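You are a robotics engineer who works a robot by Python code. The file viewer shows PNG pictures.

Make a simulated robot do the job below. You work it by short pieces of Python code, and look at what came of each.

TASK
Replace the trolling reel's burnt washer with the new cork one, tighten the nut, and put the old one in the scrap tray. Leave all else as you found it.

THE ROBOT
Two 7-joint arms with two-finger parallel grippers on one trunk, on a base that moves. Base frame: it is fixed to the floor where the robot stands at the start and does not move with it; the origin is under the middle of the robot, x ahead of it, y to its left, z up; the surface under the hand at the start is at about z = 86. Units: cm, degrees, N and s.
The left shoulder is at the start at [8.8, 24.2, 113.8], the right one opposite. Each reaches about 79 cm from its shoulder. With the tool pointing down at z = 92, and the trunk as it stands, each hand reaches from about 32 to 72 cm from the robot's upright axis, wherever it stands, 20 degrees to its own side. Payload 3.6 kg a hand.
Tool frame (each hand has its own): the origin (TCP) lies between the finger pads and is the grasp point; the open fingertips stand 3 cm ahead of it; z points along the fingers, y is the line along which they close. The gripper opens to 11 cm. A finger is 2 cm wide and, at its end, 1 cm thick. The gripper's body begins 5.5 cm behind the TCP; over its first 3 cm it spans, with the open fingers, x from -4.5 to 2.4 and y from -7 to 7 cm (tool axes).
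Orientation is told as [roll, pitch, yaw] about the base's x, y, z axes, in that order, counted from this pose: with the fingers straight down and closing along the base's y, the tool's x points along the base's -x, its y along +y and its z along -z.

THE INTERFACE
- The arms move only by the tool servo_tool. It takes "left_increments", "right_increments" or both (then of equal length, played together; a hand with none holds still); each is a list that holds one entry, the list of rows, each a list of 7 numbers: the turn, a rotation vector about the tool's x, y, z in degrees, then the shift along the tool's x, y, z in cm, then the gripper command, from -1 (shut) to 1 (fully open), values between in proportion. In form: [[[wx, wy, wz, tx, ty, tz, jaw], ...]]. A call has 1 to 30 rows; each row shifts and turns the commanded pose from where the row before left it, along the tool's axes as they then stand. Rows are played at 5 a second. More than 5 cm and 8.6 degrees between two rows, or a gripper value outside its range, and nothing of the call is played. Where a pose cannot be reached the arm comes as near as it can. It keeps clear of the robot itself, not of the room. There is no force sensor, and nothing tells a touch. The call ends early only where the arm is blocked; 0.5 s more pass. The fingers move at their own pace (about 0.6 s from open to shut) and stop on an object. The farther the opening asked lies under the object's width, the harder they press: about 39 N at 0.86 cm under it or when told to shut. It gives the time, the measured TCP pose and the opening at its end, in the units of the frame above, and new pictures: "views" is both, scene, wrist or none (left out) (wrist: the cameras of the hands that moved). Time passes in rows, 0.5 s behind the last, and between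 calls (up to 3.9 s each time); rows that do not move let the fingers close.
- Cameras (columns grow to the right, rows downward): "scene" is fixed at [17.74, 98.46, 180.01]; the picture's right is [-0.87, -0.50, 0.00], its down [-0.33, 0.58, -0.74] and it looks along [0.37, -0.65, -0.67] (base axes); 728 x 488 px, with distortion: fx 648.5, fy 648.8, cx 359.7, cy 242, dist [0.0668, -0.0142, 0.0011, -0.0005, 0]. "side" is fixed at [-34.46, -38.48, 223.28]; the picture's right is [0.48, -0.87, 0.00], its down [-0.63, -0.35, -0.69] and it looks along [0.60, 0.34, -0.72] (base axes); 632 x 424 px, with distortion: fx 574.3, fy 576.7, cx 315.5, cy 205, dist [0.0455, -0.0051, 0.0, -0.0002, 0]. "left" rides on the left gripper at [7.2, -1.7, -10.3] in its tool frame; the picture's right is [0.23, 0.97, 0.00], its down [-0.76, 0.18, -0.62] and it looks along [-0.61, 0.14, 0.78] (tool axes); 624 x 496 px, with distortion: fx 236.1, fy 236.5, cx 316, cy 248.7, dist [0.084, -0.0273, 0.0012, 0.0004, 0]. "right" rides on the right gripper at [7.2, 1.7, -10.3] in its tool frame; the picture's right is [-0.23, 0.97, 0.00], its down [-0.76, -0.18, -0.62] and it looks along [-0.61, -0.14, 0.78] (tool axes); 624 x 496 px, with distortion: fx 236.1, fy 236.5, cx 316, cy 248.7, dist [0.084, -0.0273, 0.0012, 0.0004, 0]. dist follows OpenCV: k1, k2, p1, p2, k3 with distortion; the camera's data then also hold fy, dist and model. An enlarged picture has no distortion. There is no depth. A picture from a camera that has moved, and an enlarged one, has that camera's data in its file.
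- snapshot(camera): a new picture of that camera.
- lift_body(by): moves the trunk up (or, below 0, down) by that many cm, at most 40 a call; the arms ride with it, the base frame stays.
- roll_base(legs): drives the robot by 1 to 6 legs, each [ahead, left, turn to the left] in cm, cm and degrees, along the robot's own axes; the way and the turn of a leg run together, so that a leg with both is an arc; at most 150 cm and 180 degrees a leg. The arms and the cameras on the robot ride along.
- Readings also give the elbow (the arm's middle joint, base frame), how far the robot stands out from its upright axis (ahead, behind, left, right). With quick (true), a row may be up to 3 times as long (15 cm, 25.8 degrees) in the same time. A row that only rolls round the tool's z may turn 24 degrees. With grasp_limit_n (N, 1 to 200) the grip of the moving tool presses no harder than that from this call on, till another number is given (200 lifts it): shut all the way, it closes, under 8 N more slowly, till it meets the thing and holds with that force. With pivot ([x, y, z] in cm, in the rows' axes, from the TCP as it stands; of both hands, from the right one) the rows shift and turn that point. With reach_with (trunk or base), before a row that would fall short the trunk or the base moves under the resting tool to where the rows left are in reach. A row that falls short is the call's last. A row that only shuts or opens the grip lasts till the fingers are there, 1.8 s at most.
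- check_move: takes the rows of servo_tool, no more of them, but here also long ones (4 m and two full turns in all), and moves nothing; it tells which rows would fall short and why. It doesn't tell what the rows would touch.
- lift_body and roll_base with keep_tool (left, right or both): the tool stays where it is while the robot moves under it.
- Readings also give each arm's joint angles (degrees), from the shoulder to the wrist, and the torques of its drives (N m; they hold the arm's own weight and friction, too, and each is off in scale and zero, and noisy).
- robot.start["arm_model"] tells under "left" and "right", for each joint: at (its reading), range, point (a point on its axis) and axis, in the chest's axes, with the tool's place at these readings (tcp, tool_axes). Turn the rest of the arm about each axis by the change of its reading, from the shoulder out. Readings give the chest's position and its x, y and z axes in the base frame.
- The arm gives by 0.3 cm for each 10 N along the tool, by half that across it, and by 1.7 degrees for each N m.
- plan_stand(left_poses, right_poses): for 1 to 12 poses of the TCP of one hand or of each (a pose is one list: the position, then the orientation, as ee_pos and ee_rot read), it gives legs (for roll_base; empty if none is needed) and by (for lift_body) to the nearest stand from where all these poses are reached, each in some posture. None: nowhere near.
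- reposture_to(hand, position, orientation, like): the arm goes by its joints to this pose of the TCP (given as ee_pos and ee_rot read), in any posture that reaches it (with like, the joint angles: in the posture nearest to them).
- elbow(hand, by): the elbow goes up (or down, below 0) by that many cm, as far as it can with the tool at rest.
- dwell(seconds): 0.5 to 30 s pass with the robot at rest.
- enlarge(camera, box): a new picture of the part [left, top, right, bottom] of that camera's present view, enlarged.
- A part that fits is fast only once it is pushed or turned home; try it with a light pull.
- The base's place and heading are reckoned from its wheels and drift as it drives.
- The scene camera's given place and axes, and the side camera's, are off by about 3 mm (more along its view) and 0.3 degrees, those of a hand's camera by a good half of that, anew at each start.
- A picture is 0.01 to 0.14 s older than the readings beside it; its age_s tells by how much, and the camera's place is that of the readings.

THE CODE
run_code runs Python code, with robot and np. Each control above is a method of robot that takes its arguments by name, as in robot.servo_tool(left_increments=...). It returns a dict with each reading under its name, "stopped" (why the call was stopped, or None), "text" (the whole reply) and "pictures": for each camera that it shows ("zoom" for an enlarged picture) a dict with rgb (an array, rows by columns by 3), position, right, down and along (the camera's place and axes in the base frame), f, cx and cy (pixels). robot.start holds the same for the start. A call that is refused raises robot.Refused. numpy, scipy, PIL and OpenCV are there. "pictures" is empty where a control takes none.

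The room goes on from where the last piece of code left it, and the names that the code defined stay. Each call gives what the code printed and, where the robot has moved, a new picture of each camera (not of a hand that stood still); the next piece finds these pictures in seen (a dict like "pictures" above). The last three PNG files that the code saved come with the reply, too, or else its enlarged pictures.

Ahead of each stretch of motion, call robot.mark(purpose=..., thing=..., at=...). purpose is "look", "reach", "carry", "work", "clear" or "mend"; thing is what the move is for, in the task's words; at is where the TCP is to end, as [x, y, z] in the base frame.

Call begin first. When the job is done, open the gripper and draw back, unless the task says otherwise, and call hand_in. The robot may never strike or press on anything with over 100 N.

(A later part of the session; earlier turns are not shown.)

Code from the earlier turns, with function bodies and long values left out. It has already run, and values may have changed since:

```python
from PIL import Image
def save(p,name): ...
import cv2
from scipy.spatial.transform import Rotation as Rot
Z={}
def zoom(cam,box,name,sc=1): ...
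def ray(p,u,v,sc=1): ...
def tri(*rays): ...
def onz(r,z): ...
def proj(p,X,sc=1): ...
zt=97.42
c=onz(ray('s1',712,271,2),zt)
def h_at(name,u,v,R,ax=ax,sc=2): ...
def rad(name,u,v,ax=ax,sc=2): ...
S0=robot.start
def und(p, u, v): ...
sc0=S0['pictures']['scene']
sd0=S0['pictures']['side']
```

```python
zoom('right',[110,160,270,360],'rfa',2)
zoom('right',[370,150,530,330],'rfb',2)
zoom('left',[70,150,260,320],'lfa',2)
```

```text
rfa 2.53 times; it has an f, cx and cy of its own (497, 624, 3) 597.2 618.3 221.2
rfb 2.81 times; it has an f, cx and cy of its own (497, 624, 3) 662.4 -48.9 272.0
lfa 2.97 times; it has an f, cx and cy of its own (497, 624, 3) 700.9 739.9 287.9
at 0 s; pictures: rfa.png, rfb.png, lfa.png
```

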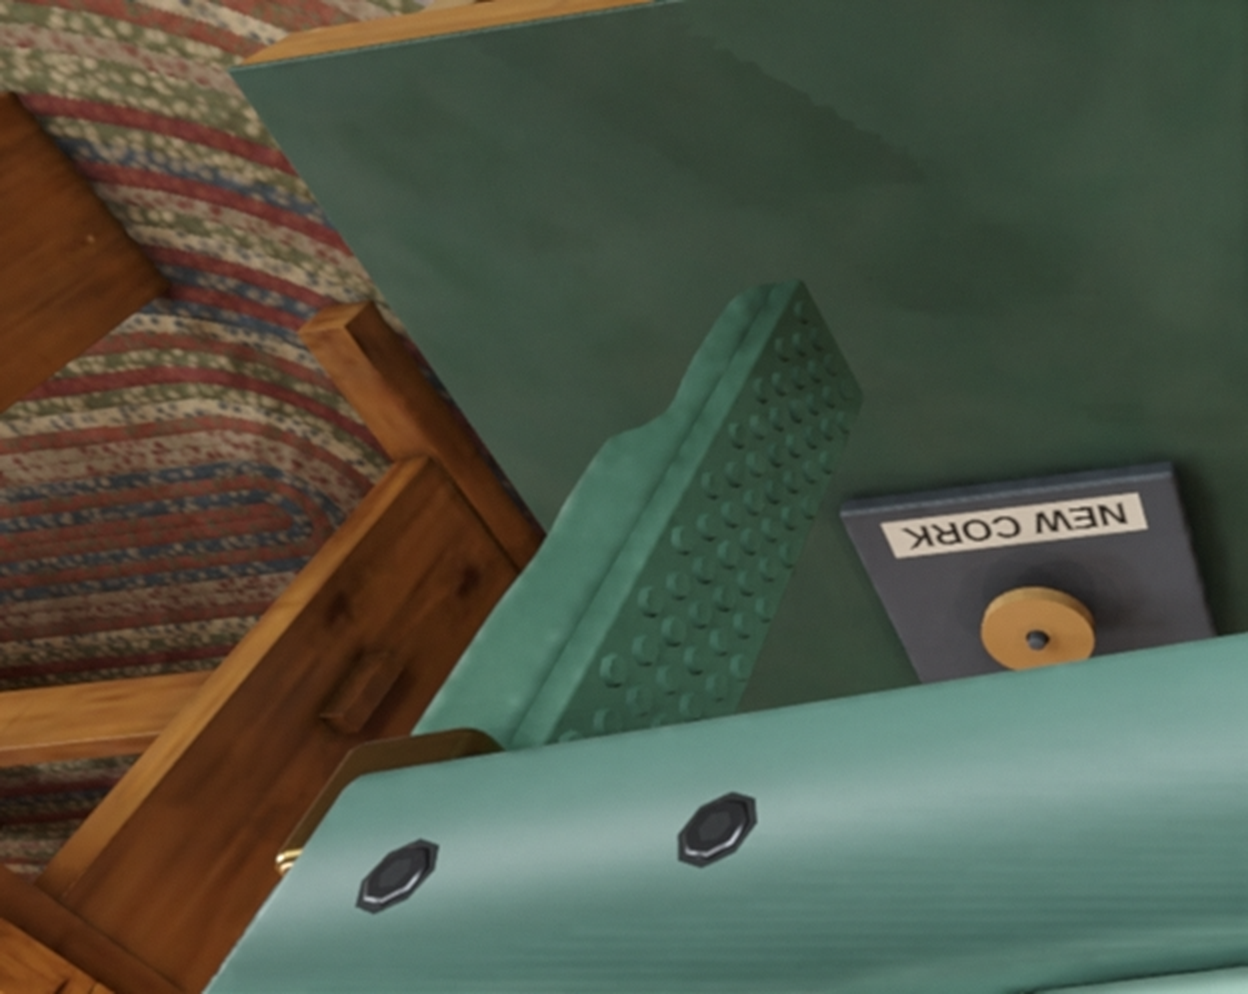

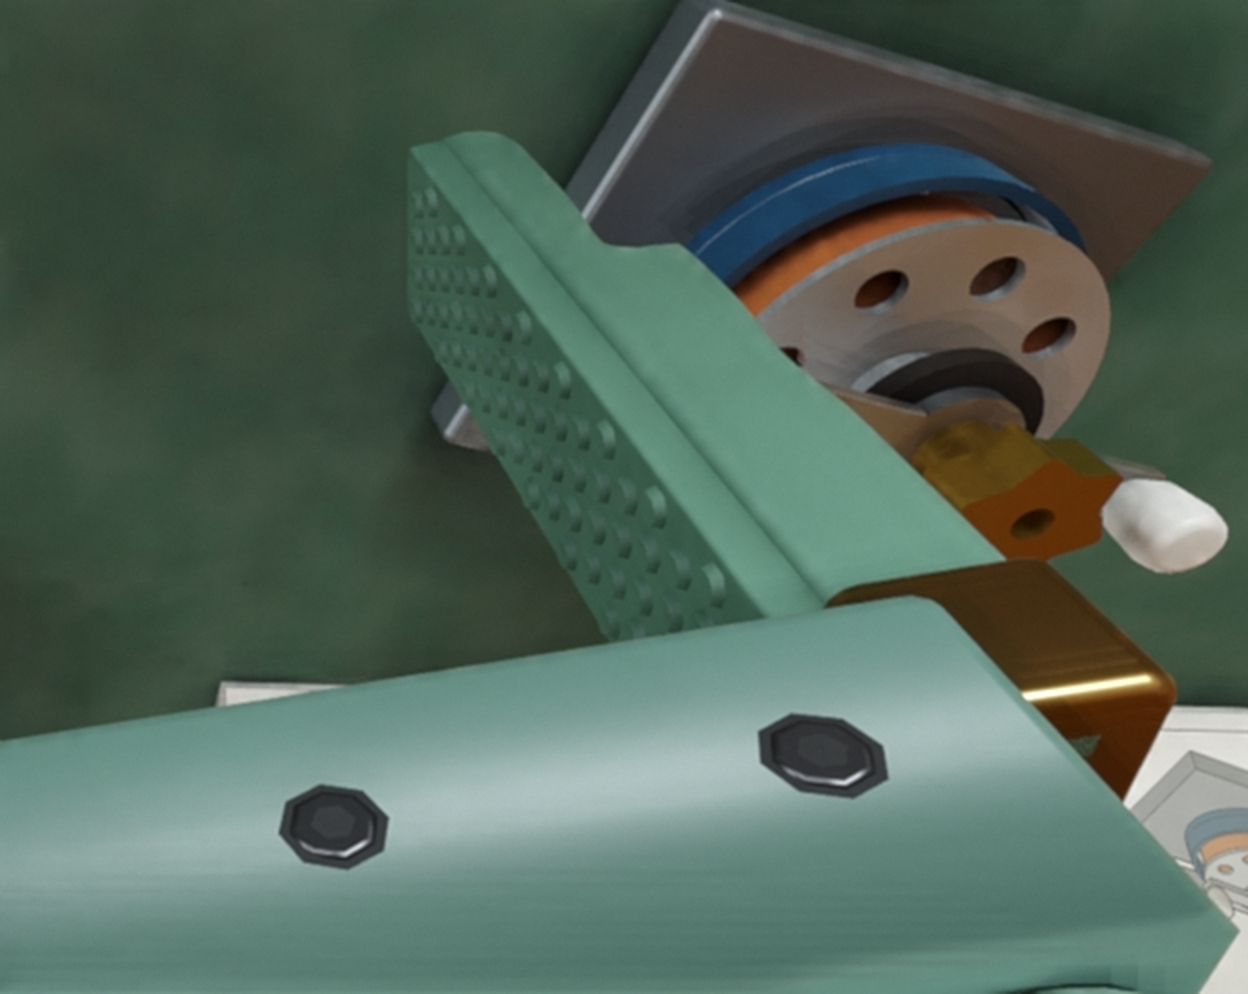

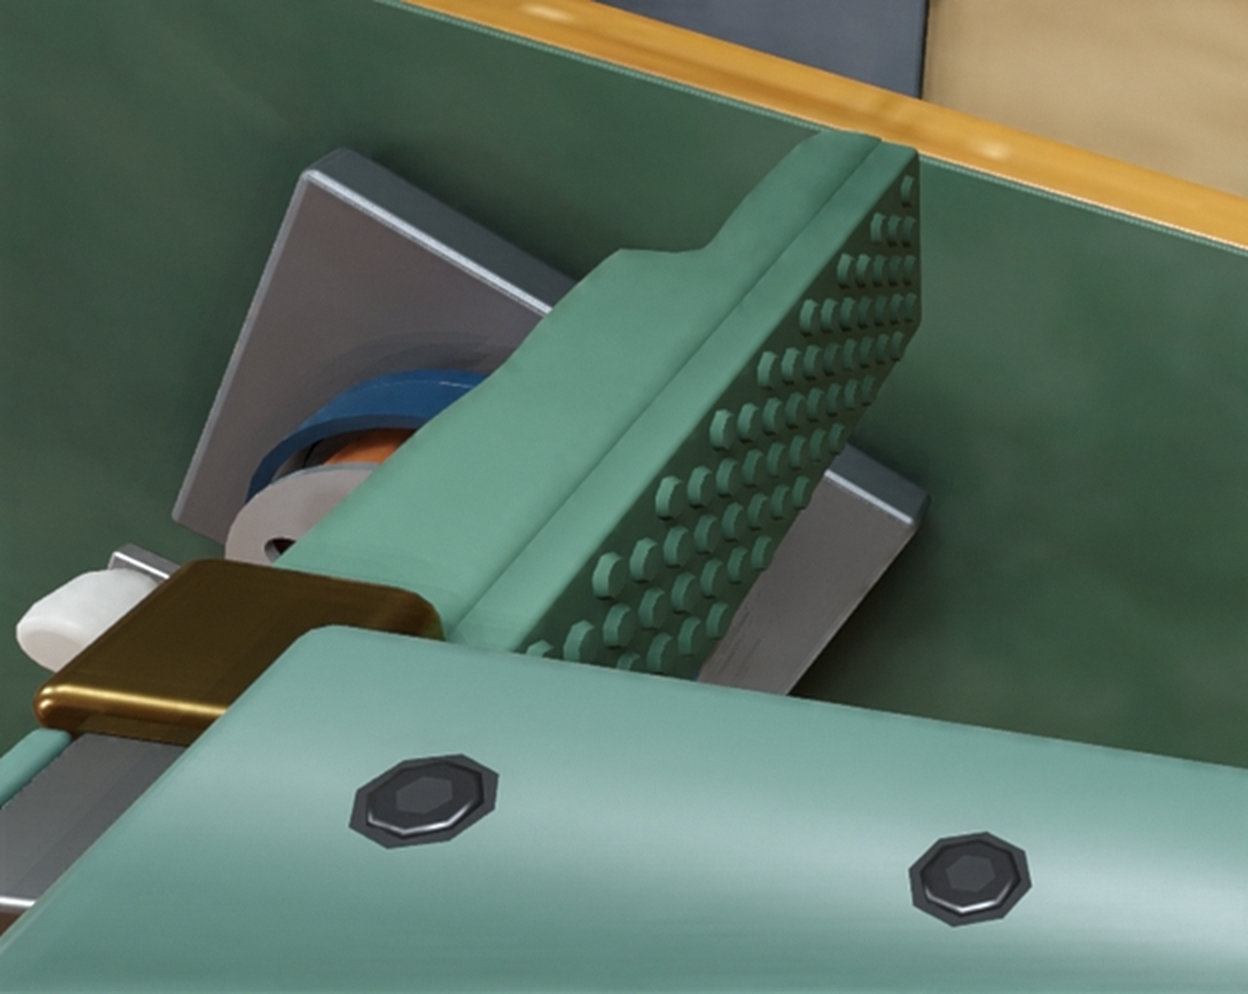

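```python
zoom('left',[370,195,530,365],'lfb',2)
zoom('side',[135,180,215,250],'df2',2)
zoom('scene',[310,270,420,355],'s3',2)
L=[[57.7,24.8,99,0,0,y] for y in (0,90,180,-90)]
Rr=[[57.7,24.8,96,0,0,30],[57.7,24.8,104,0,0,30],[67.8,-12,90,0,0,0],[87,-12,93,0,0,0],[57,5,89,0,0,30]]
print(robot.plan_stand(left_poses=L,right_poses=Rr)['text'])
```

```text
lfb 2.98 times; it has an f, cx and cy of its own (497, 624, 3) 703.6 -70.7 158.5
df2 6.06 times; it has an f, cx and cy of its own (421, 632, 3) 3477.5 1163.5 150.5
s3 5.73 times; it has an f, cx and cy of its own (485, 728, 3) 3715.7 333.6 -160.1
legs: [[15.0, -7.5, 0.0], [0.0, 0.0, 30.0]]
by: 0.0
at 0 s; pictures: scene, side, lfb.png, df2.png, s3.png
```

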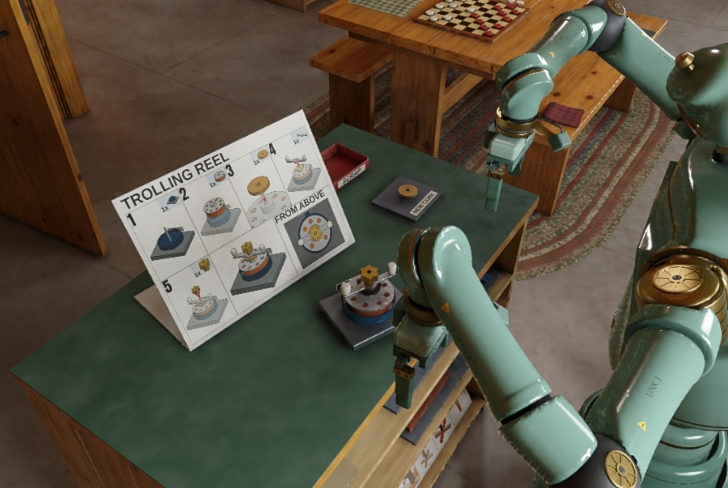

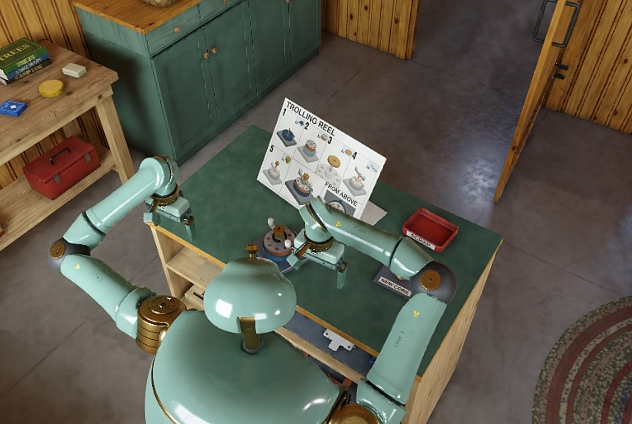

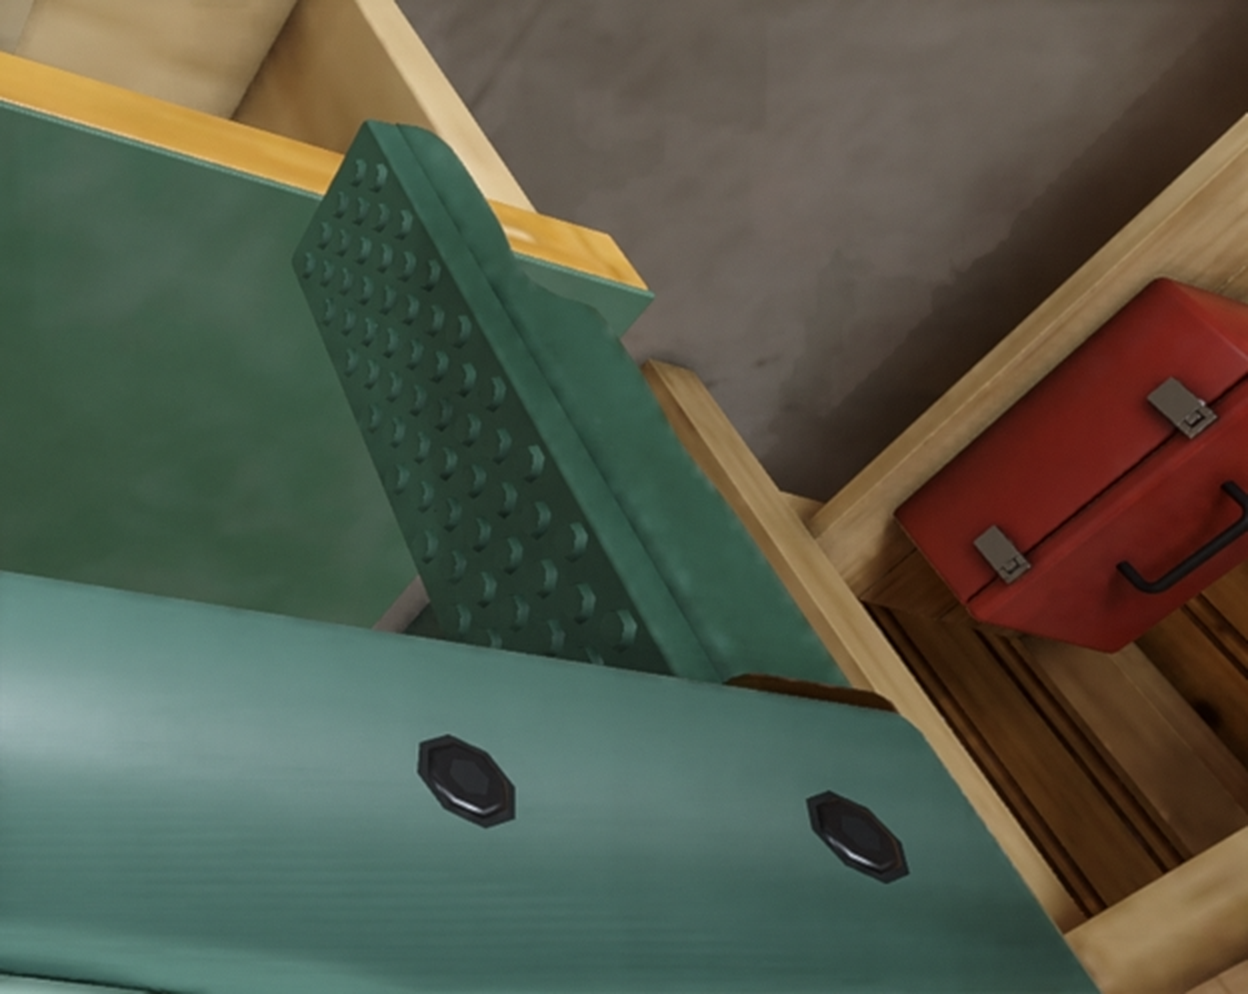

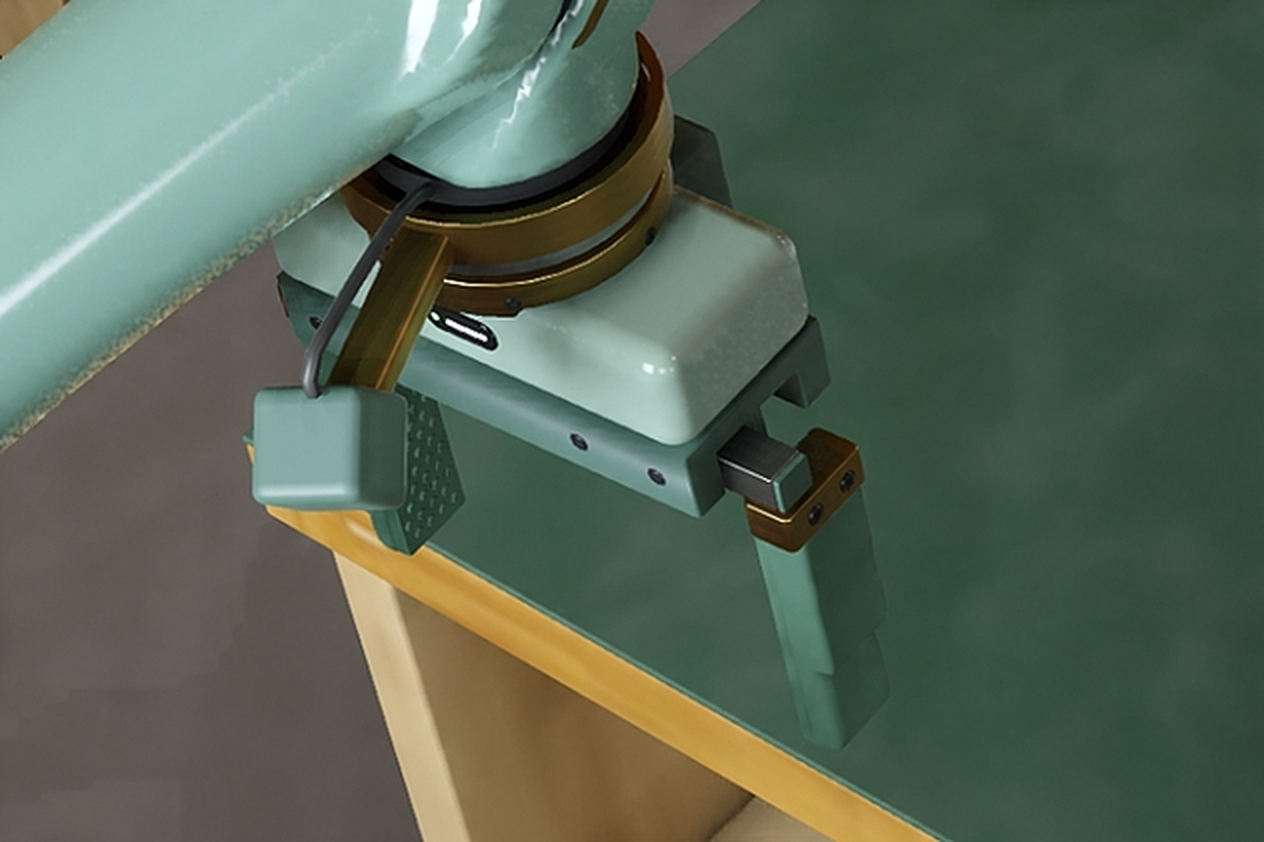

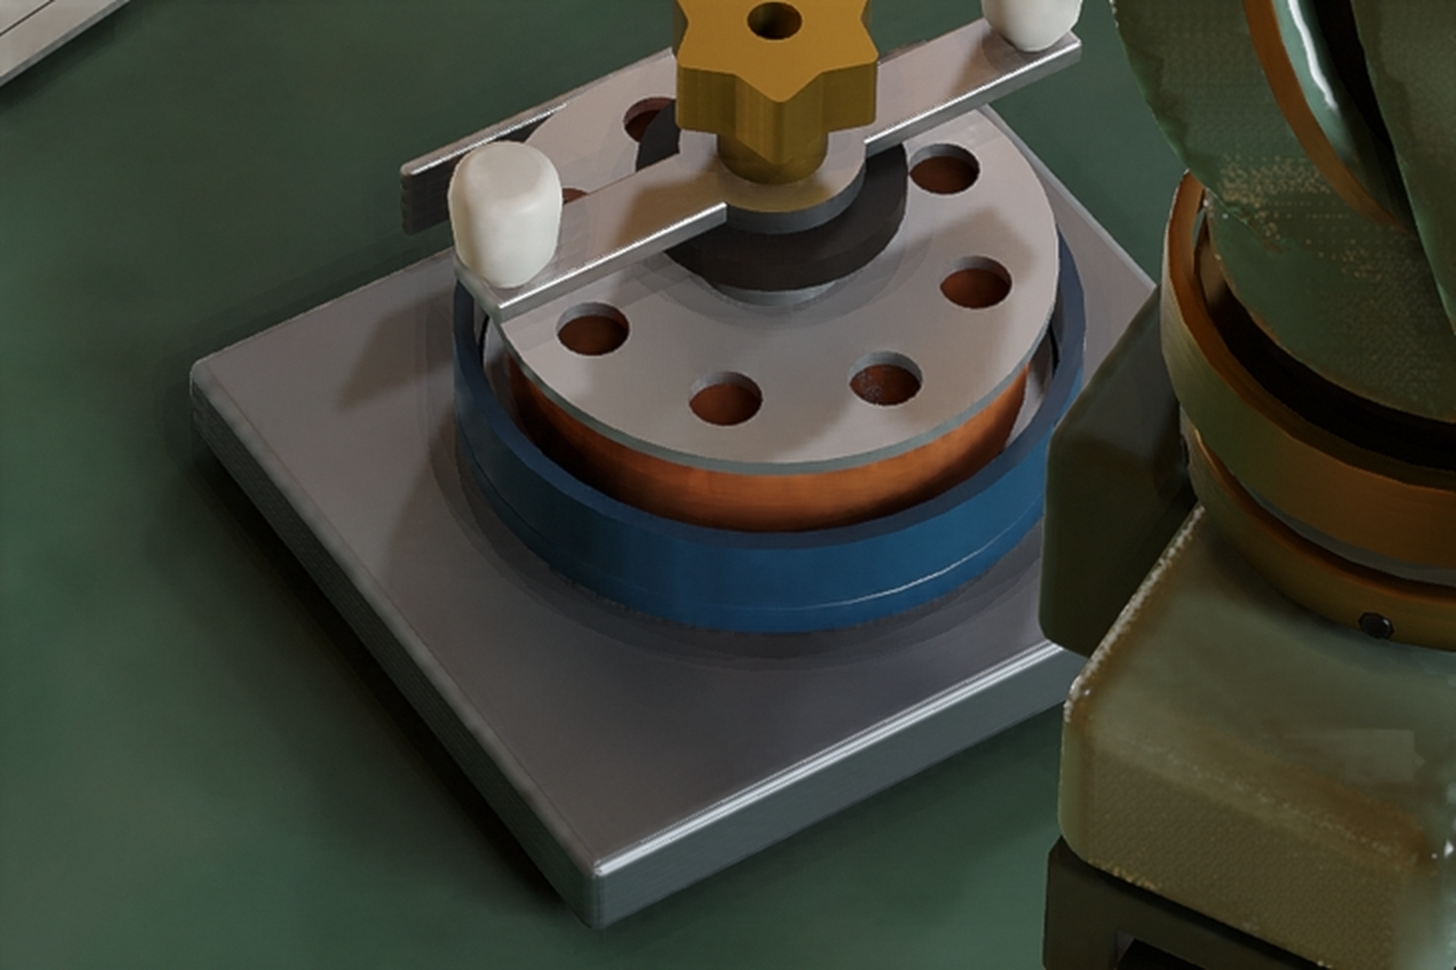

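```python
from scipy.optimize import least_squares
R0=np.diag([-1.,1,-1])
def rotm(rpy): return Rot.from_euler('xyz',rpy,degrees=True).as_matrix()@R0
ST=dict(S0)
def pose(h,st=None):
    st=st or ST
    return np.array(st[h+'_ee_pos'],float),rotm(st[h+'_ee_rot'])
ZS={k:dict(S0) for k in Z}; ZC={}
for k in Z: ZC[k]={'s':'scene','d':'side','r':'right','l':'left'}[k[0]]
def zoom(cam,box,name,sc=2,sv=True):
    r=robot.enlarge(camera=cam,box=[int(round(b)) for b in box]); p=r['pictures']['zoom']; Z[name]=p; ZS[name]=dict(ST); ZC[name]=cam
    im=Image.fromarray(p['rgb'])
    if sc!=1: im=im.resize((im.width*sc,im.height*sc),Image.LANCZOS)
    if sv: im.save(name+'.png')
    return p
CE={c:np.zeros(6) for c in ['scene','side','left','right']}
def cam(name,ce=None):
    p=Z[name]; e=(ce or CE)[ZC[name]]
    Rm=np.array([p['right'],p['down'],p['along']],float).T
    U,_,Vt=np.linalg.svd(Rm); Rm=U@Vt
    q=dict(p); q['position']=np.array(p['position'])+Rm@e[:3]
    R2=Rm@Rot.from_rotvec(np.radians(e[3:])).as_matrix()
    q['right'],q['down'],q['along']=R2.T
    return q
# observations: (image,u,v,point,sigma px)
OBS=[]
def ob(img,pt,u,v,s=2): OBS.append((img,u,v,pt,s))
# world points
ob('s1','nut0',712,271,1.5);ob('d1','nut0',612,312,1.5);ob('r1','nut0',677,693,2)
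ob('s1','barR',1143,303,3);ob('d1','barR',749,641,3)
ob('s1','barL',325,677,3);ob('d1','barL',430,239,3);ob('r1','barL',838,636,5)
ob('s1','hubR',841,443);ob('d1','hubR',626,486);ob('r1','hubR',549,562,3)
ob('s2','cork',696,450);ob('r2','cork',608,678)
ob('s2','N1',824,830);ob('r2','N1',846,333);ob('d2','N1',336,650,1.5)
ob('s2','N2',720,788);ob('r2','N2',868,416);ob('d2','N2',360,614,1.5)
ob('s2','K1',1143,496);ob('r2','K1',236,405);ob('d2','K1',586,773,1.5)
ob('s2','K2',1043,456);ob('r2','K2',272,487)
ob('sf1','tabR',1273,636);ob('rfa','tabR',231,69)
ob('df2','tabL',243,438,3);ob('lfb','tabL',655,296)
ob('s1','h1',869,775);ob('d1','h1',440,476);ob('r1','h1',635,393)
ob('s1','h2',996,640);ob('d1','h2',458,587);ob('r1','h2',494,408)
ob('s1','h3',643,804);ob('r1','h3',698,465)
ob('s3','plA',597,868,4);ob('lfa','plA',912,522,4);ob('r1','plA',893,257,5)
ob('lfa','plB',311,176,3);ob('r1','plB',294,74,3)
# tool points: (hand,kind,sign...)
def T(h,k,sy,sx=0): return (h,k,sy,sx)
ob('rfa',T('right','b2',-1),397,876);ob('rfa',T('right','b1',-1),717,829);ob('rfb',T('right','b1',1),333,827);ob('rfb',T('right','b2',1),823,755)
ob('lfa',T('left','b2',-1),423,801);ob('lfa',T('left','b1',-1),969,879);ob('lfb',T('left','b1',1),466,781);ob('lfb',T('left','b2',1),858,837)
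ob('df1',T('right','b2',-1),793,372);ob('df1',T('right','b1',-1),683,324);ob('df1',T('right','b1',1),418,208)
ob('df2',T('left','b2',-1),656,476);ob('df2',T('left','b1',-1),579,441)
ob('sf1',T('right','b2',1),929,207);ob('sf1',T('right','b1',1),987,123);ob('sf2',T('left','b2',1),1057,137)
ob('sf1',T('right','fs',1,-1),613,349);ob('sf1',T('right','fs',1,1),698,377)
ob('sf2',T('left','fs',1,-1),638,313);ob('sf2',T('left','fs',1,1),747,363)
ob('df1',T('right','fs',-1,1),976,415,3);ob('df1',T('right','fs',-1,-1),1006,369,3)
ob('df2',T('left','fs',-1,1),815,514);ob('df2',T('left','fs',-1,-1),847,482)
ob('rfa',T('right','tip',-1,1),802,280,3);ob('rfa',T('right','tip',-1,-1),864,398,3);ob('rfb',T('right','tip',1,1),410,150,3);ob('rfb',T('right','tip',1,-1),408,310,4)
ob('lfa',T('left','tip',-1,1),918,150,3);ob('lfa',T('left','tip',-1,-1),922,322,4);ob('lfb',T('left','tip',1,1),366,120,3);ob('lfb',T('left','tip',1,-1),292,262,3)
ob('sf1',T('right','tip',-1,1),977,374,4);ob('sf1',T('right','tip',-1,-1),840,333,4)
ob('df1',T('right','tip',1,1),314,423,3);ob('df2',T('left','tip',1,1),412,555,3);ob('df2',T('left','tip',1,-1),465,499,3)
G0=np.array([2.4,2.5,4.6,-6.3, 0.6,1.6,-5, 1.0,3.0,0.0]); GS=np.array([.3,1,1,1,1,1,1,.1,.04,.05])
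def toolpt(pt,st,g):
    h,k,sy,sx=pt; gap=st[h+'_finger_gap']/2
    if k=='b1': return np.array([g[0],sy*g[1],g[3]])
    if k=='b2': return np.array([g[0],sy*g[2],g[3]])
    if k=='fs': return np.array([sx*g[4],sy*(gap+g[5]),g[6]])
    if k=='tip': return np.array([sx*g[7],sy*(gap+g[9]),g[8]])
def bundle(verbose=True):
    global CE,G,W
    names=sorted({o[3] for o in OBS if isinstance(o[3],str)})
    w0=[tri(*[ray(o[0],o[1],o[2],2) for o in OBS if o[3]==n])[0] for n in names]
    cs=list(CE)
    def unpack(x):
        return {c:x[6*i:6*i+6] for i,c in enumerate(cs)},x[24:34],{n:x[34+3*i:37+3*i] for i,n in enumerate(names)}
    def res(x,det=False):
        ce,g,w=unpack(x); out=[]; cams={}
        for img,u,v,pt,s in OBS:
            if img not in cams: cams[img]=cam(img,ce)
            if isinstance(pt,str): X=w[pt]; extra=0.04
            else:
                p,Rm=pose(pt[0],ZS[img]); X=p+Rm@toolpt(pt,ZS[img],g); extra=0.0 if ZC[img]==pt[0] else 0.04
            c=cams[img]; a,b=proj(c,X,2); dist=(X-c['position'])@c['along']; k=2*c['f']/dist
            ss=np.hypot(s,extra*k)
            out+=[(a-u)/ss,(b-v)/ss]
            if det and np.hypot(*out[-2:])>1.5: print(img,pt,round(a-u,1),round(b-v,1),'cm',round(np.hypot(a-u,b-v)/k,3))
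        for c in cs:
            f=1 if c in('scene','side') else .6
            out+=list(ce[c]/(f*np.array([.3,.3,.5,.3,.3,.3])))
        out+=list((g-G0)/GS)
        return np.array(out)
    x0=np.concatenate([np.zeros(24),G0,np.ravel(w0)])
    r=least_squares(res,x0,loss='soft_l1'); CE,G,W=unpack(r.x)
    sd=np.sqrt(np.diag(np.linalg.inv(r.jac.T@r.jac))); _,_,ws=unpack(sd)
    if verbose:
        res(r.x,True); print('cost',r.cost,len(r.fun))
        for c in cs: print(c,CE[c].round(2))
        print(G.round(2))
        for n in names: print(n,W[n].round(2),ws[n].round(2))
bundle()
```

```text
d1 h1 5.2 102.0 cm 1.786
r1 h1 17.7 3.3 cm 0.347
d1 h2 30.4 5.1 cm 0.533
r1 h2 129.8 0.1 cm 2.399
cost 105.55228681980502 190
scene [ 0.32  0.26 -0.11 -0.01  0.38 -0.1 ]
side [ 0.02 -0.01 -0.27 -0.19 -0.   -0.  ]
left [ 0.17 -0.24 -0.12  0.18 -0.02  0.03]
right [-0.09 -0.18 -0.09 -0.08 -0.22  0.08]
[ 2.3   2.53  4.61 -6.41  0.55  1.67 -4.87  0.96  2.99  0.09]
K1 [ 60.68 -16.26  86.76] [0.1  0.09 0.15]
K2 [ 62.46 -16.39  86.79] [0.12 0.13 0.18]
N1 [61.39 -6.25 86.79] [0.09 0.08 0.14]
N2 [63.2  -6.38 86.79] [0.1  0.07 0.14]
barL [58.88 29.53 94.46] [0.08 0.06 0.11]
barR [53.65 19.78 94.54] [0.07 0.06 0.11]
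cork [ 66.32 -11.63  88.58] [0.12 0.11 0.16]
h1 [53.77 26.12 92.39] [0.09 0.13 0.19]
h2 [52.98 24.66 93.7 ] [0.11 0.18 0.23]
h3 [55.85 27.61 92.18] [0.08 0.06 0.11]
hubR [55.62 23.48 94.51] [0.07 0.05 0.1 ]
nut0 [56.86 24.34 97.36] [0.06 0.05 0.1 ]
plA [54.67 33.75 87.75] [0.09 0.07 0.14]
plB [47.74 20.86 87.83] [0.09 0.06 0.14]
tabL [48.97 72.03 84.99] [1.29 1.83 2.15]
tabR [ 39.83 -27.77  86.29] [0.11 0.43 0.4 ]
at 0 s; pictures: none, as the robot has not moved
```

```python
OBS[:]=[o for o in OBS if o[3] not in('h1','h2')]
bundle()
def cray(n,u,v,sc=2): return ray(cam(n),u,v,sc)
for n,uvs in dict(s1=[(456,706),(643,804),(869,775),(996,640),(951,481)],d1=[(440,476),(458,587),(575,652),(791,426)],r1=[(494,408),(635,393),(698,465)]).items():
    print(n,[onz(cray(n,*uv),92.2)[:2].tolist() for uv in uvs])
```

```text
cost 11.594751362198133 178
scene [ 0.3   0.32 -0.04  0.01  0.4  -0.11]
side [ 0.07  0.06 -0.24 -0.17 -0.03 -0.  ]
left [ 0.17 -0.24 -0.09  0.19 -0.03  0.03]
right [-0.09 -0.18 -0.06 -0.08 -0.25  0.05]
[ 2.29  2.52  4.6  -6.39  0.55  1.67 -4.86  0.96  2.99  0.07]
K1 [ 60.65 -16.25  86.8 ] [0.1  0.09 0.14]
K2 [ 62.44 -16.39  86.81] [0.12 0.13 0.18]
N1 [61.36 -6.24 86.82] [0.09 0.07 0.14]
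N2 [63.17 -6.37 86.82] [0.1  0.07 0.14]
barL [58.87 29.52 94.46] [0.08 0.06 0.11]
barR [53.63 19.78 94.56] [0.07 0.06 0.11]
cork [ 66.3  -11.64  88.59] [0.12 0.11 0.16]
h3 [55.85 27.57 92.15] [0.08 0.06 0.11]
hubR [55.61 23.46 94.5 ] [0.07 0.05 0.1 ]
nut0 [56.86 24.33 97.35] [0.06 0.05 0.1 ]
plA [54.67 33.72 87.72] [0.09 0.07 0.13]
plB [47.76 20.84 87.78] [0.09 0.06 0.14]
tabL [49.38 72.61 84.29] [1.32 1.86 2.2 ]
tabR [ 39.83 -27.76  86.32] [0.11 0.44 0.41]
s1 [[58.45, 27.33], [55.86, 27.59], [53.85, 25.93], [53.58, 23.35], [55.23, 21.35]]
d1 [[55.84, 27.57], [53.84, 25.93], [53.58, 23.37], [59.85, 22.74]]
r1 [[53.45, 23.28], [53.73, 25.86], [55.74, 27.51]]
at 0 s; pictures: none, as the robot has not moved
```

```python
AX=W['nut0'][:2].copy()
def h_at(name,u,v,R,ax=None,sc=2,far=False):
    ax=AX if ax is None else ax
    o,d=cray(name,u,v,sc)
    a=d[0]**2+d[1]**2; w=o[:2]-ax; b=2*w@d[:2]; cc=w@w-R*R
    t=(-b+(1 if far else -1)*np.sqrt(b*b-4*a*cc))/(2*a); return (o+t*d).round(2)
print('star top/bot',h_at('s1',720,386,1.83),h_at('s1',718,475,1.83))
print('neck bot',h_at('s1',712,503,.9))
print('hub top/bot',h_at('s1',712,542,1.5),h_at('s1',712,572,1.5))
print('washer top/bot',h_at('s1',712,613,2.2),h_at('s1',712,652,2.2))
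print('boss bot',h_at('s1',712,671,1.3))
print('plate corner',onz(cray('s3',597,868),87.75),onz(cray('s3',597,928),86.0),onz(cray('s3',597,928),86.2))
o,d=cray('s3',597,928); t=np.hypot(*(W['plA'][:2]+[-.03,.1]-o[:2]))/np.hypot(*d[:2]); print(o+t*d)
CK=W['cork']
print('cork top/bot',h_at('s2',696,537,2.2,CK[:2]),h_at('s2',696,567,2.2,CK[:2]), onz(cray('s2',554,455),CK[2])-CK,onz(cray('s2',839,455),CK[2])-CK, onz(cray('s2',666,450),CK[2])-onz(cray('s2',727,450),CK[2]))
print('peg',tri(cray('s2',698,430),cray('r2',606,689)))
print('bar',[onz(cray('s1',*uv),94.5).tolist() for uv in [(325,677),(262,612),(1143,303),(643,531),(841,443),(579,457)]])
for uv in [(685,60),(980,215),(835,378),(535,208)]: print('tray',onz(cray('d2',*uv),88.8))
for k in ['stands out','chest position','chest axes']: print(k,S0[k])
for Rr in ([[56.9,24.3,97,0,0,60],[66.3,-11.6,91,0,0,0],[86,-12,93,0,0,0]],[[56.9,24.3,97,0,0,60],[66.3,-11.6,91,0,0,0],[85,-12,94,0,-35,0]],[[56.9,24.3,97,0,0,60],[66.3,-11.6,91,0,0,0]]):
    print(robot.plan_stand(left_poses=[[56.9,24.3,99,0,0,0]],right_poses=Rr)['text'])
```

```text
star top/bot [55.9  25.89 97.38] [55.9  25.89 95.97]
neck bot [56.39 25.09 94.57]
hub top/bot [56.1  25.62 94.56] [56.09 25.62 94.07]
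washer top/bot [55.75 26.23 94.13] [55.74 26.22 93.5 ]
boss bot [56.16 25.43 92.23]
plate corner [54.68 33.74 87.75] [54.78 33.56 86.  ] [54.7 33.7 86.2]
[54.63757827 33.81475088 86.36425441]
cork top/bot [65.32 -9.67 88.58] [65.29 -9.69 87.99] [ 1.83967149e+00  1.23020728e+00 -8.48172744e-04] [-1.99032851e+00 -9.79792724e-01 -8.48172744e-04] [0.82 0.47 0.  ]
peg (array([ 66.27, -11.63,  88.94]), [0.04, 0.04])
bar [[58.85, 29.55, 94.5], [59.97, 29.04, 94.5], [53.65, 19.73, 94.5], [56.88, 25.81, 94.5], [55.6, 23.47, 94.5], [58.09, 25.15, 94.5]]
tray [92.95 -6.82 88.8 ]
tray [ 90.76 -19.88  88.8 ]
tray [ 80.34 -17.86  88.8 ]
tray [82.76 -4.69 88.8 ]
stands out [47.0, 27.0, 61.7, 31.4]
chest position [6.86, 0.02, 114.12]
chest axes [[0.9815, 0.0, -0.1915], [0.0, 1.0, -0.0002], [0.1915, 0.0002, 0.9815]]
legs: [[15.0, 0.0, 0.0], [0.0, 0.0, 15.0]]
by: -10.0
legs: [[15.0, 15.0, 0.0]]
by: -10.0
legs: [[15.0, 15.0, 0.0]]
by: -10.0
at 0 s; pictures: scene, side
```

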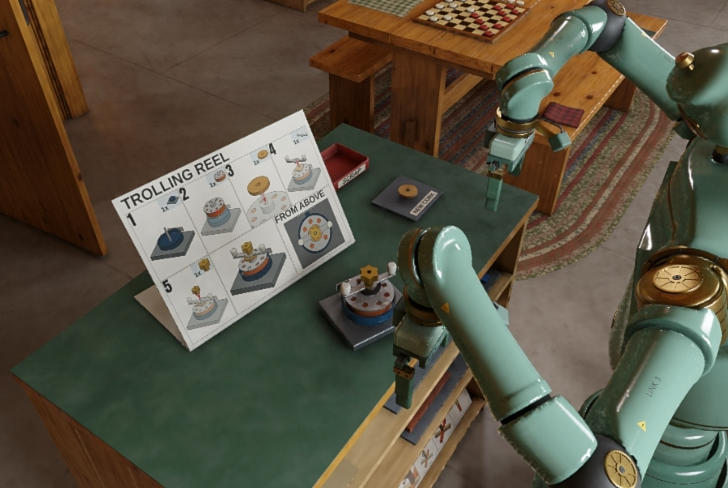

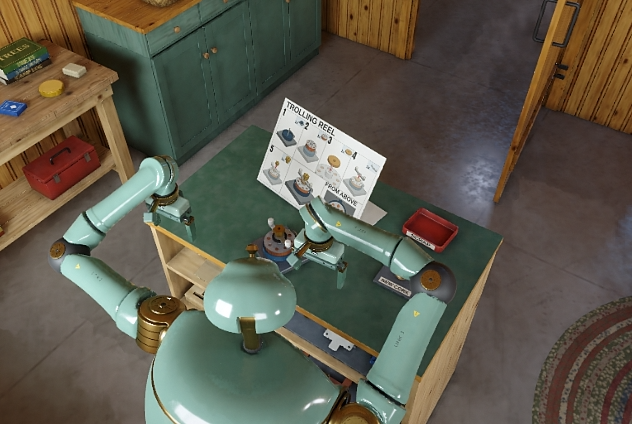

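```python
zoom('right',[140,0,400,130],'rb')
zoom('scene',[480,250,728,488],'sb')
AM=S0['arm_model']
def fk(h,q,chest=None):
    m=AM[h]; Rm=np.eye(3); t=np.zeros(3); pts=[]
    for i in range(7):
        a=np.array(m['axis'][i]); a=a/np.linalg.norm(a); p=np.array(m['point'][i])
        pts.append(Rm@p+t)
        Ri=Rot.from_rotvec(a*np.radians(q[i]-m['at'][i])).as_matrix()
        t=t+Rm@(p-Ri@p); Rm=Rm@Ri
    P=Rm@np.array(m['tcp'])+t; Rt=Rm@np.array(m['tool_axes']).T
    cp,cR=chest if chest is not None else (np.array(ST['chest position']),np.array(ST['chest axes']).T)
    return cp+cR@P,cR@Rt,[cp+cR@x for x in pts]
for h in('left','right'):
    P,Rt,pts=fk(h,S0[h+'_joint angles']); print(P.round(2),Rt.round(3),np.round(pts,1))
```

```text
[ 36.9   44.89 107.72] [[-1.    -0.001 -0.001]
 [-0.001  1.    -0.001]
 [ 0.002 -0.001 -1.   ]] [[  8.8  17.4 113.8]
 [  8.8  24.2 113.8]
 [  9.2  33.5 113.6]
 [ 12.8  55.2 114.4]
 [ 21.4  53.7 118.7]
 [ 36.9  44.9 126.7]
 [ 36.9  44.9 121.2]]
[ 41.04   2.48 110.26] [[-1.     0.002  0.   ]
 [ 0.001  1.     0.   ]
 [-0.     0.    -1.   ]] [[  8.8 -17.4 113.8]
 [  8.8 -24.2 113.8]
 [ 16.9 -25.6 118.2]
 [ 36.3 -26.1 128.6]
 [ 39.6 -17.  129.7]
 [ 41.    2.5 129.3]
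 [ 41.    2.5 123.8]]
at 0 s; pictures: rb.png, sb.png
```

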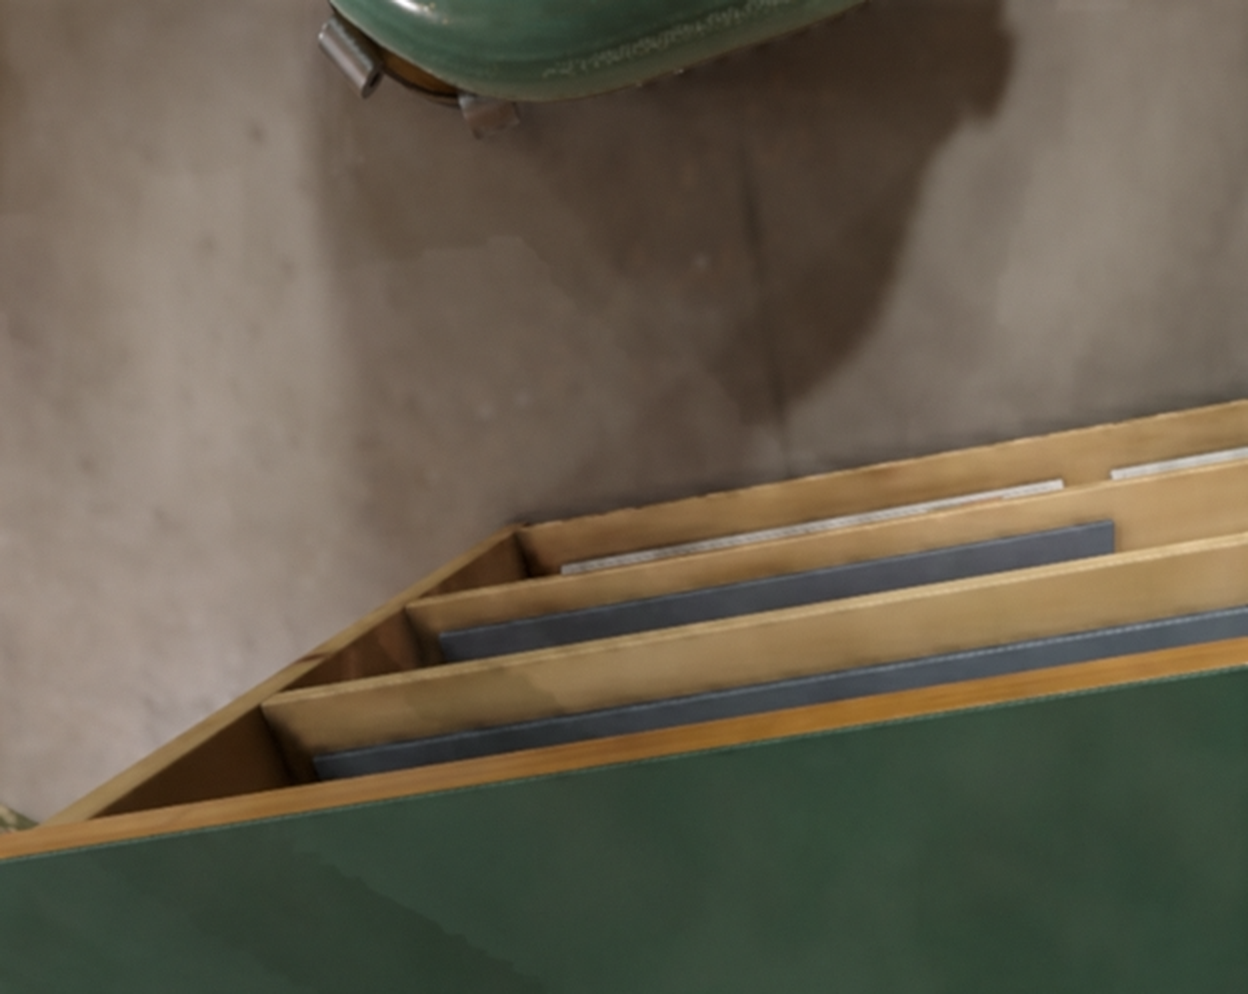

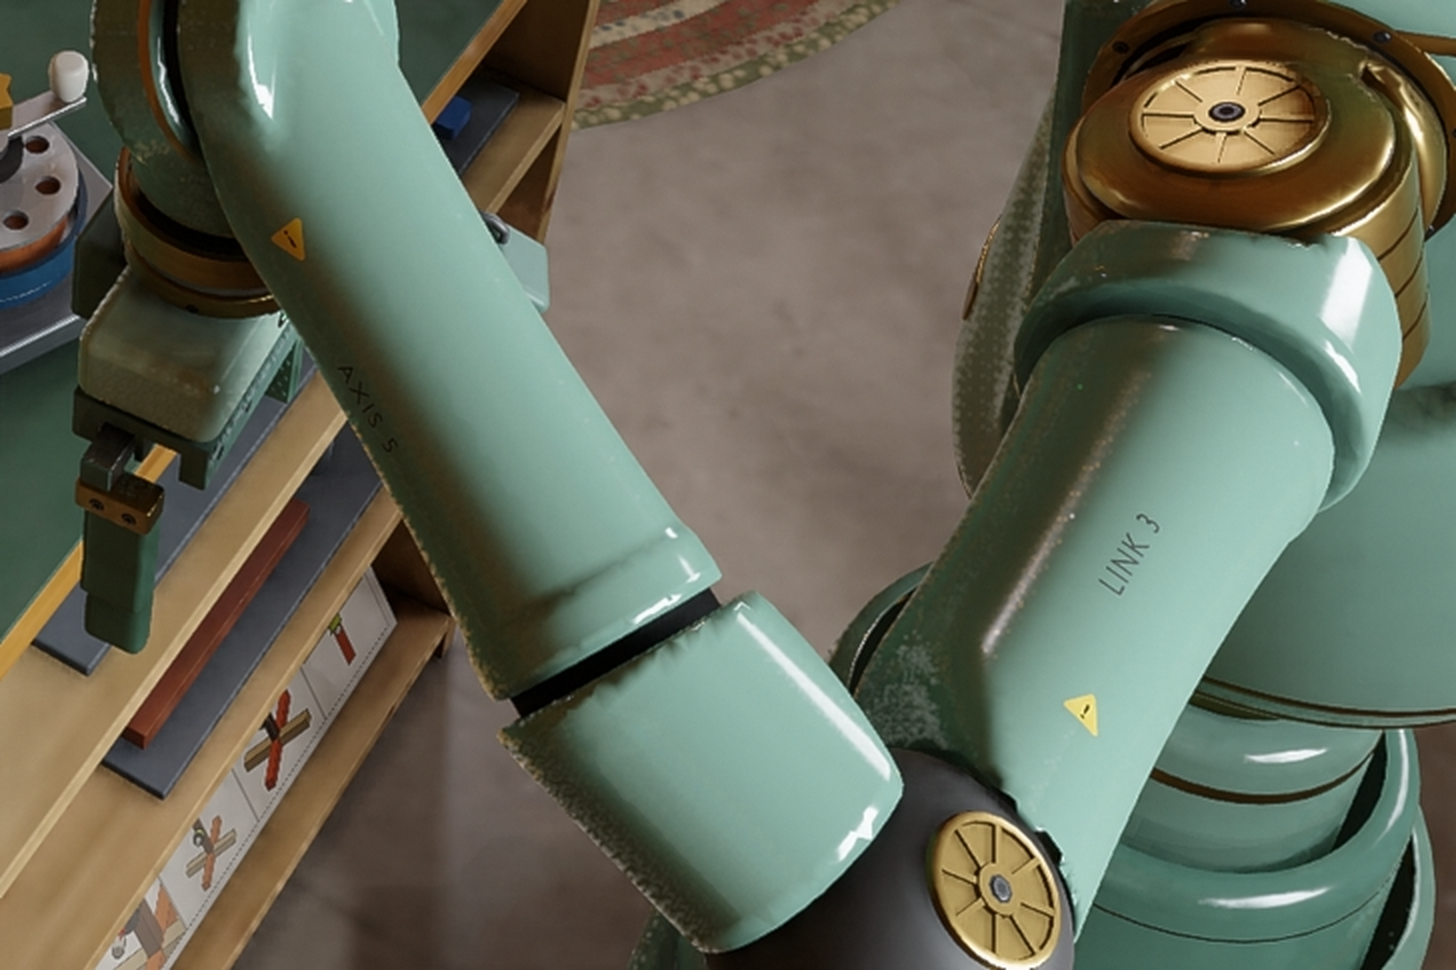

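```python
for z in (3,10,20): print(z,onz(cray('rb',480,137),z),onz(cray('rb',560,100),z),onz(cray('rb',860,5),z),onz(cray('rb',520,525),z),onz(cray('rb',1240,402),z))
def rot_err(Ra,Rb): return Rot.from_matrix(Ra.T@Rb).as_rotvec()
def ik(h,P,Rt,q0,chest=None,w=0.002):
    lo,hi=np.array(AM[h]['range']).T
    q0=np.clip(q0,lo+1e-3,hi-1e-3)
    def f(q):
        p,r,_=fk(h,q,chest); return np.concatenate([p-P,30*rot_err(r,Rt),w*(q-q0)])
    r=least_squares(f,q0,bounds=(lo,hi),max_nfev=60); return r.x,np.linalg.norm(r.fun[:6])
def chest_at(x,y,hd):
    Rz=Rot.from_euler('z',hd,degrees=True).as_matrix()
    return np.array([x,y,0])+Rz@np.array(S0['chest position']),Rz@np.array(S0['chest axes']).T
for st in [(0,0,0),(12,4,0),(15,4,0),(15,0,10),(17,4,0),(17,6,-5)]:
    ch=chest_at(*st); print(st)
    for h,ps in (('left',[(56.9,24.3,99,0),(56.9,24.3,104,0)]),('right',[(56.9,24.3,97,60),(56.9,24.3,103,60),(66.3,-11.6,91,0),(85,-12,92,0)])):
        q=np.array(S0[h+'_joint angles'])
        for p in ps:
            q,e=ik(h,np.array(p[:3]),rotm([0,0,p[3]]),q,ch); print('  ',h,p,q.round(0),round(e,2),fk(h,q,ch)[2][3].round(0))
```

```text
3 [ 17.8  -19.31   3.  ] [ 17.32 -12.91   3.  ] [17.66  9.08  3.  ] [ 41.08 -26.02   3.  ] [46.49 34.14  3.  ]
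10 [ 18.75 -17.91  10.  ] [ 18.3  -11.89  10.  ] [18.62  8.79 10.  ] [ 40.64 -24.22  10.  ] [45.73 32.35 10.  ]
20 [ 20.1  -15.91  20.  ] [ 19.69 -10.44  20.  ] [19.99  8.37 20.  ] [ 40.01 -21.65  20.  ] [44.64 29.81 20.  ]
(0, 0, 0)
   left (56.9, 24.3, 99, 0) [  83.   34.  -53.   85.  134. -152.  104.] 0.0 [ 35.  40. 107.]
   left (56.9, 24.3, 104, 0) [  93.   35.  -59.   82.  144. -153.  107.] 0.0 [ 36.  40. 111.]
   right (56.9, 24.3, 97, 60) [ 117.  -23. -114.   59.  -92.   72. -172.] 12.85 [ 36. -10. 120.]
   right (56.9, 24.3, 103, 60) [ 123.  -22. -111.   60.  -90.   75. -172.] 13.84 [ 35. -10. 123.]
   right (66.3, -11.6, 91, 0) [ 108.    6. -120.   44.  -90.   88. -172.] 1.1 [ 40. -25. 116.]
   right (85, -12, 92, 0) [ 104.    0. -119.   26.  -90.   76. -172.] 15.19 [ 40. -22. 114.]
(12, 4, 0)
   left (56.9, 24.3, 99, 0) [  83.   44.  -60.  116.  143. -144.  125.] 0.0 [ 44.  48. 108.]
   left (56.9, 24.3, 104, 0) [  94.   45.  -64.  114.  153. -146.  128.] 0.0 [ 45.  48. 112.]
   right (56.9, 24.3, 97, 60) [ 121.  -22. -110.   71.  -90.   80. -172.] 5.24 [ 47.  -6. 122.]
   right (56.9, 24.3, 103, 60) [ 126.  -19. -104.   73.  -90.   85. -172.] 6.45 [ 47.  -7. 125.]
   right (66.3, -11.6, 91, 0) [ 119.   27. -123.   90.  -95.   78. -147.] 0.0 [ 49. -32. 121.]
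   right (85, -12, 92, 0) [ 108.    8. -121.   41.  -90.   83. -172.] 6.04 [ 52. -22. 116.]
(15, 4, 0)
   left (56.9, 24.3, 99, 0) [  83.   47.  -60.  123.  145. -143.  129.] 0.0 [ 46.  49. 108.]
   left (56.9, 24.3, 104, 0) [  94.   47.  -63.  121.  154. -144.  131.] 0.0 [ 47.  49. 112.]
   right (56.9, 24.3, 97, 60) [ 121.  -23. -108.   72.  -90.   83. -172.] 3.67 [ 50.  -5. 123.]
   right (56.9, 24.3, 103, 60) [ 127.  -20. -102.   74.  -90.   87. -172.] 4.9 [ 50.  -7. 126.]
   right (66.3, -11.6, 91, 0) [ 119.   30. -122.   99.  -99.   78. -141.] 0.0 [ 51. -34. 121.]
   right (85, -12, 92, 0) [ 109.   10. -121.   45.  -90.   85. -172.] 3.93 [ 55. -23. 117.]
(15, 0, 10)
   left (56.9, 24.3, 99, 0) [  84.   38.  -61.  114.  143. -146.  120.] 0.0 [ 42.  47. 108.]
   left (56.9, 24.3, 104, 0) [  94.   38.  -64.  112.  152. -147.  122.] 0.0 [ 42.  47. 112.]
   right (56.9, 24.3, 97, 60) [ 120.  -18. -109.   69.  -90.   86. -172.] 2.26 [ 53.  -5. 122.]
   right (56.9, 24.3, 103, 60) [ 126.  -16. -104.   71.  -90.   91. -172.] 3.47 [ 52.  -6. 125.]
   right (66.3, -11.6, 91, 0) [ 120.   40. -122.  108. -104.   80. -131.] 0.0 [ 55. -36. 121.]
   right (85, -12, 92, 0) [ 110.   20. -122.   49.  -90.   88. -172.] 1.0 [ 59. -25. 117.]
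(17, 4, 0)
   left (56.9, 24.3, 99, 0) [  83.   49.  -61.  128.  145. -141.  131.] 0.0 [ 48.  50. 108.]
   left (56.9, 24.3, 104, 0) [  95.   49.  -63.  126.  156. -143.  134.] 0.0 [ 48.  50. 113.]
   right (56.9, 24.3, 97, 60) [ 121.  -23. -106.   73.  -92.   85. -172.] 2.65 [ 52.  -5. 122.]
   right (56.9, 24.3, 103, 60) [ 127.  -21. -101.   75.  -90.   89. -172.] 3.88 [ 51.  -6. 126.]
   right (66.3, -11.6, 91, 0) [ 119.   32. -121.  104. -101.   78. -137.] 0.0 [ 53. -35. 121.]
   right (85, -12, 92, 0) [ 110.   11. -121.   48.  -90.   86. -172.] 2.55 [ 57. -24. 117.]
(17, 6, -5)
   left (56.9, 24.3, 99, 0) [  83.   53.  -60.  132.  146. -140.  135.] 0.0 [ 50.  51. 109.]
   left (56.9, 24.3, 104, 0) [  95.   53.  -63.  130.  157. -141.  138.] 0.0 [ 51.  51. 113.]
   right (56.9, 24.3, 97, 60) [ 119.  -23. -103.   76.  -96.   85. -172.] 3.52 [ 51.  -6. 122.]
   right (56.9, 24.3, 103, 60) [ 128.  -23. -100.   76.  -90.   87. -172.] 4.63 [ 50.  -6. 126.]
   right (66.3, -11.6, 91, 0) [ 119.   27. -121.   99.  -99.   78. -142.] 0.0 [ 51. -33. 121.]
   right (85, -12, 92, 0) [ 109.    7. -121.   46.  -90.   84. -172.] 4.13 [ 55. -23. 117.]
at 0 s; pictures: none, as the robot has not moved
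```

```python
from scipy.interpolate import PchipInterpolator
def mkrows(poses,jaws):
    rows=[]
    for (p0,r0),(p1,r1),j in zip(poses[:-1],poses[1:],jaws):
        rows.append([*np.degrees(rot_err(r0,r1)),*(r0.T@(p1-p0)),float(j)])
    return [[[round(float(v),5) for v in r] for r in rows]]
def jaw(gap): return float(np.clip(gap/5.5-1,-1,1))
def lin(a,b,n): return [np.array(a,float)+(np.array(b,float)-np.array(a,float))*k/n for k in range(1,n+1)]
def P6(v): return (np.array(v[:3],float),rotm(v[3:6]))
def rel(st,p):
    Rz=Rot.from_euler('z',-st[2],degrees=True); q=Rz.apply(np.array(p[:3])-[st[0],st[1],0]); return [*q,p[3],p[4],p[5]-st[2]]
st=(14.5,1,8)
l0=[*S0['left_ee_pos'],*S0['left_ee_rot']]; r0=[*S0['right_ee_pos'],*S0['right_ee_rot']]
a=rel(st,[56.86,24.33,98.4,0,0,2.2]); b=rel(st,[56.86,24.33,98.4,0,0,-297.8])
Lp=[l0]+lin(l0,a,5)+lin(a,b,20)
rw=rel(st,[52,-3,108,0,0,0]); Rp=[r0]+lin(r0,rw,2)+[rw]*23
r=robot.check_move(left_increments=mkrows([P6(v) for v in Lp],[1]*25),right_increments=mkrows([P6(v) for v in Rp],[1]*25)); print(r['text'])
way=[[56.9,24.3,103,0,0,-118],[56.9,24.3,96.5,0,0,-118],[56.9,24.3,102,0,0,-118],[56,5,100,0,0,-118],[56,5,89.2,0,0,-118],[60,-3,100,0,0,-100],[85,-12.5,96,0,0,-100],[85,-12.5,89.5,0,0,-100],[85,-12.5,96,0,0,-100],[66.3,-11.6,96,0,0,-100],[66.3,-11.6,90.5,0,0,-100]]
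Rp=[r0]
for w_ in way: Rp+=lin(Rp[-1],rel(st,w_),2)
r=robot.check_move(right_increments=mkrows([P6(v) for v in Rp],[1]*22)); print(r['text'])
ch=chest_at(*st);q=np.array(S0['right_joint angles'])
for p in way:
    q,e=ik('right',np.array(p[:3]),rotm(p[3:]),q,ch); print(p,q.round(0),round(e,2))
q=np.array(S0['left_joint angles'])
for z in(106,98.4):
    q,e=ik('left',np.array([56.9,24.3,z]),rotm([0,0,2]),q,ch); print(q.round(0),round(e,2))
```

```text
every row is in reach
every row is in reach
[56.9, 24.3, 103, 0, 0, -118] [ 116.  -21.  -94.   56. -109.  110.  -13.] 0.0
[56.9, 24.3, 96.5, 0, 0, -118] [ 108.  -21.  -97.   59. -112.  104.   -8.] 0.0
[56.9, 24.3, 102, 0, 0, -118] [ 115.  -21.  -94.   57. -109.  109.  -12.] 0.0
[56, 5, 100, 0, 0, -118] [ 112.   17.  -92.  108. -113.  106.    2.] 0.0
[56, 5, 89.2, 0, 0, -118] [ 101.   17. -100.  108. -123.   97.    8.] 0.0
[60, -3, 100, 0, 0, -100] [ 115.   31.  -97.  111. -111.  104.  -26.] 0.0
[85, -12.5, 96, 0, 0, -100] [ 106.   14. -104.   33. -110.  105.  -88.] 0.01
[85, -12.5, 89.5, 0, 0, -100] [  99.   13. -103.   31. -110.   98.  -85.] 0.0
[85, -12.5, 96, 0, 0, -100] [ 106.   14. -104.   33. -110.  105.  -88.] 0.0
[66.3, -11.6, 96, 0, 0, -100] [ 108.   44.  -97.  105. -119.  105.  -44.] 0.0
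[66.3, -11.6, 90.5, 0, 0, -100] [ 101.   43.  -98.  105. -122.   99.  -41.] 0.0
[  99.   39.  -66.  111.  155. -146.  126.] 0.0
[  83.   39.  -61.  115.  142. -145.  123.] 0.0
at 0 s; pictures: scene, side
```

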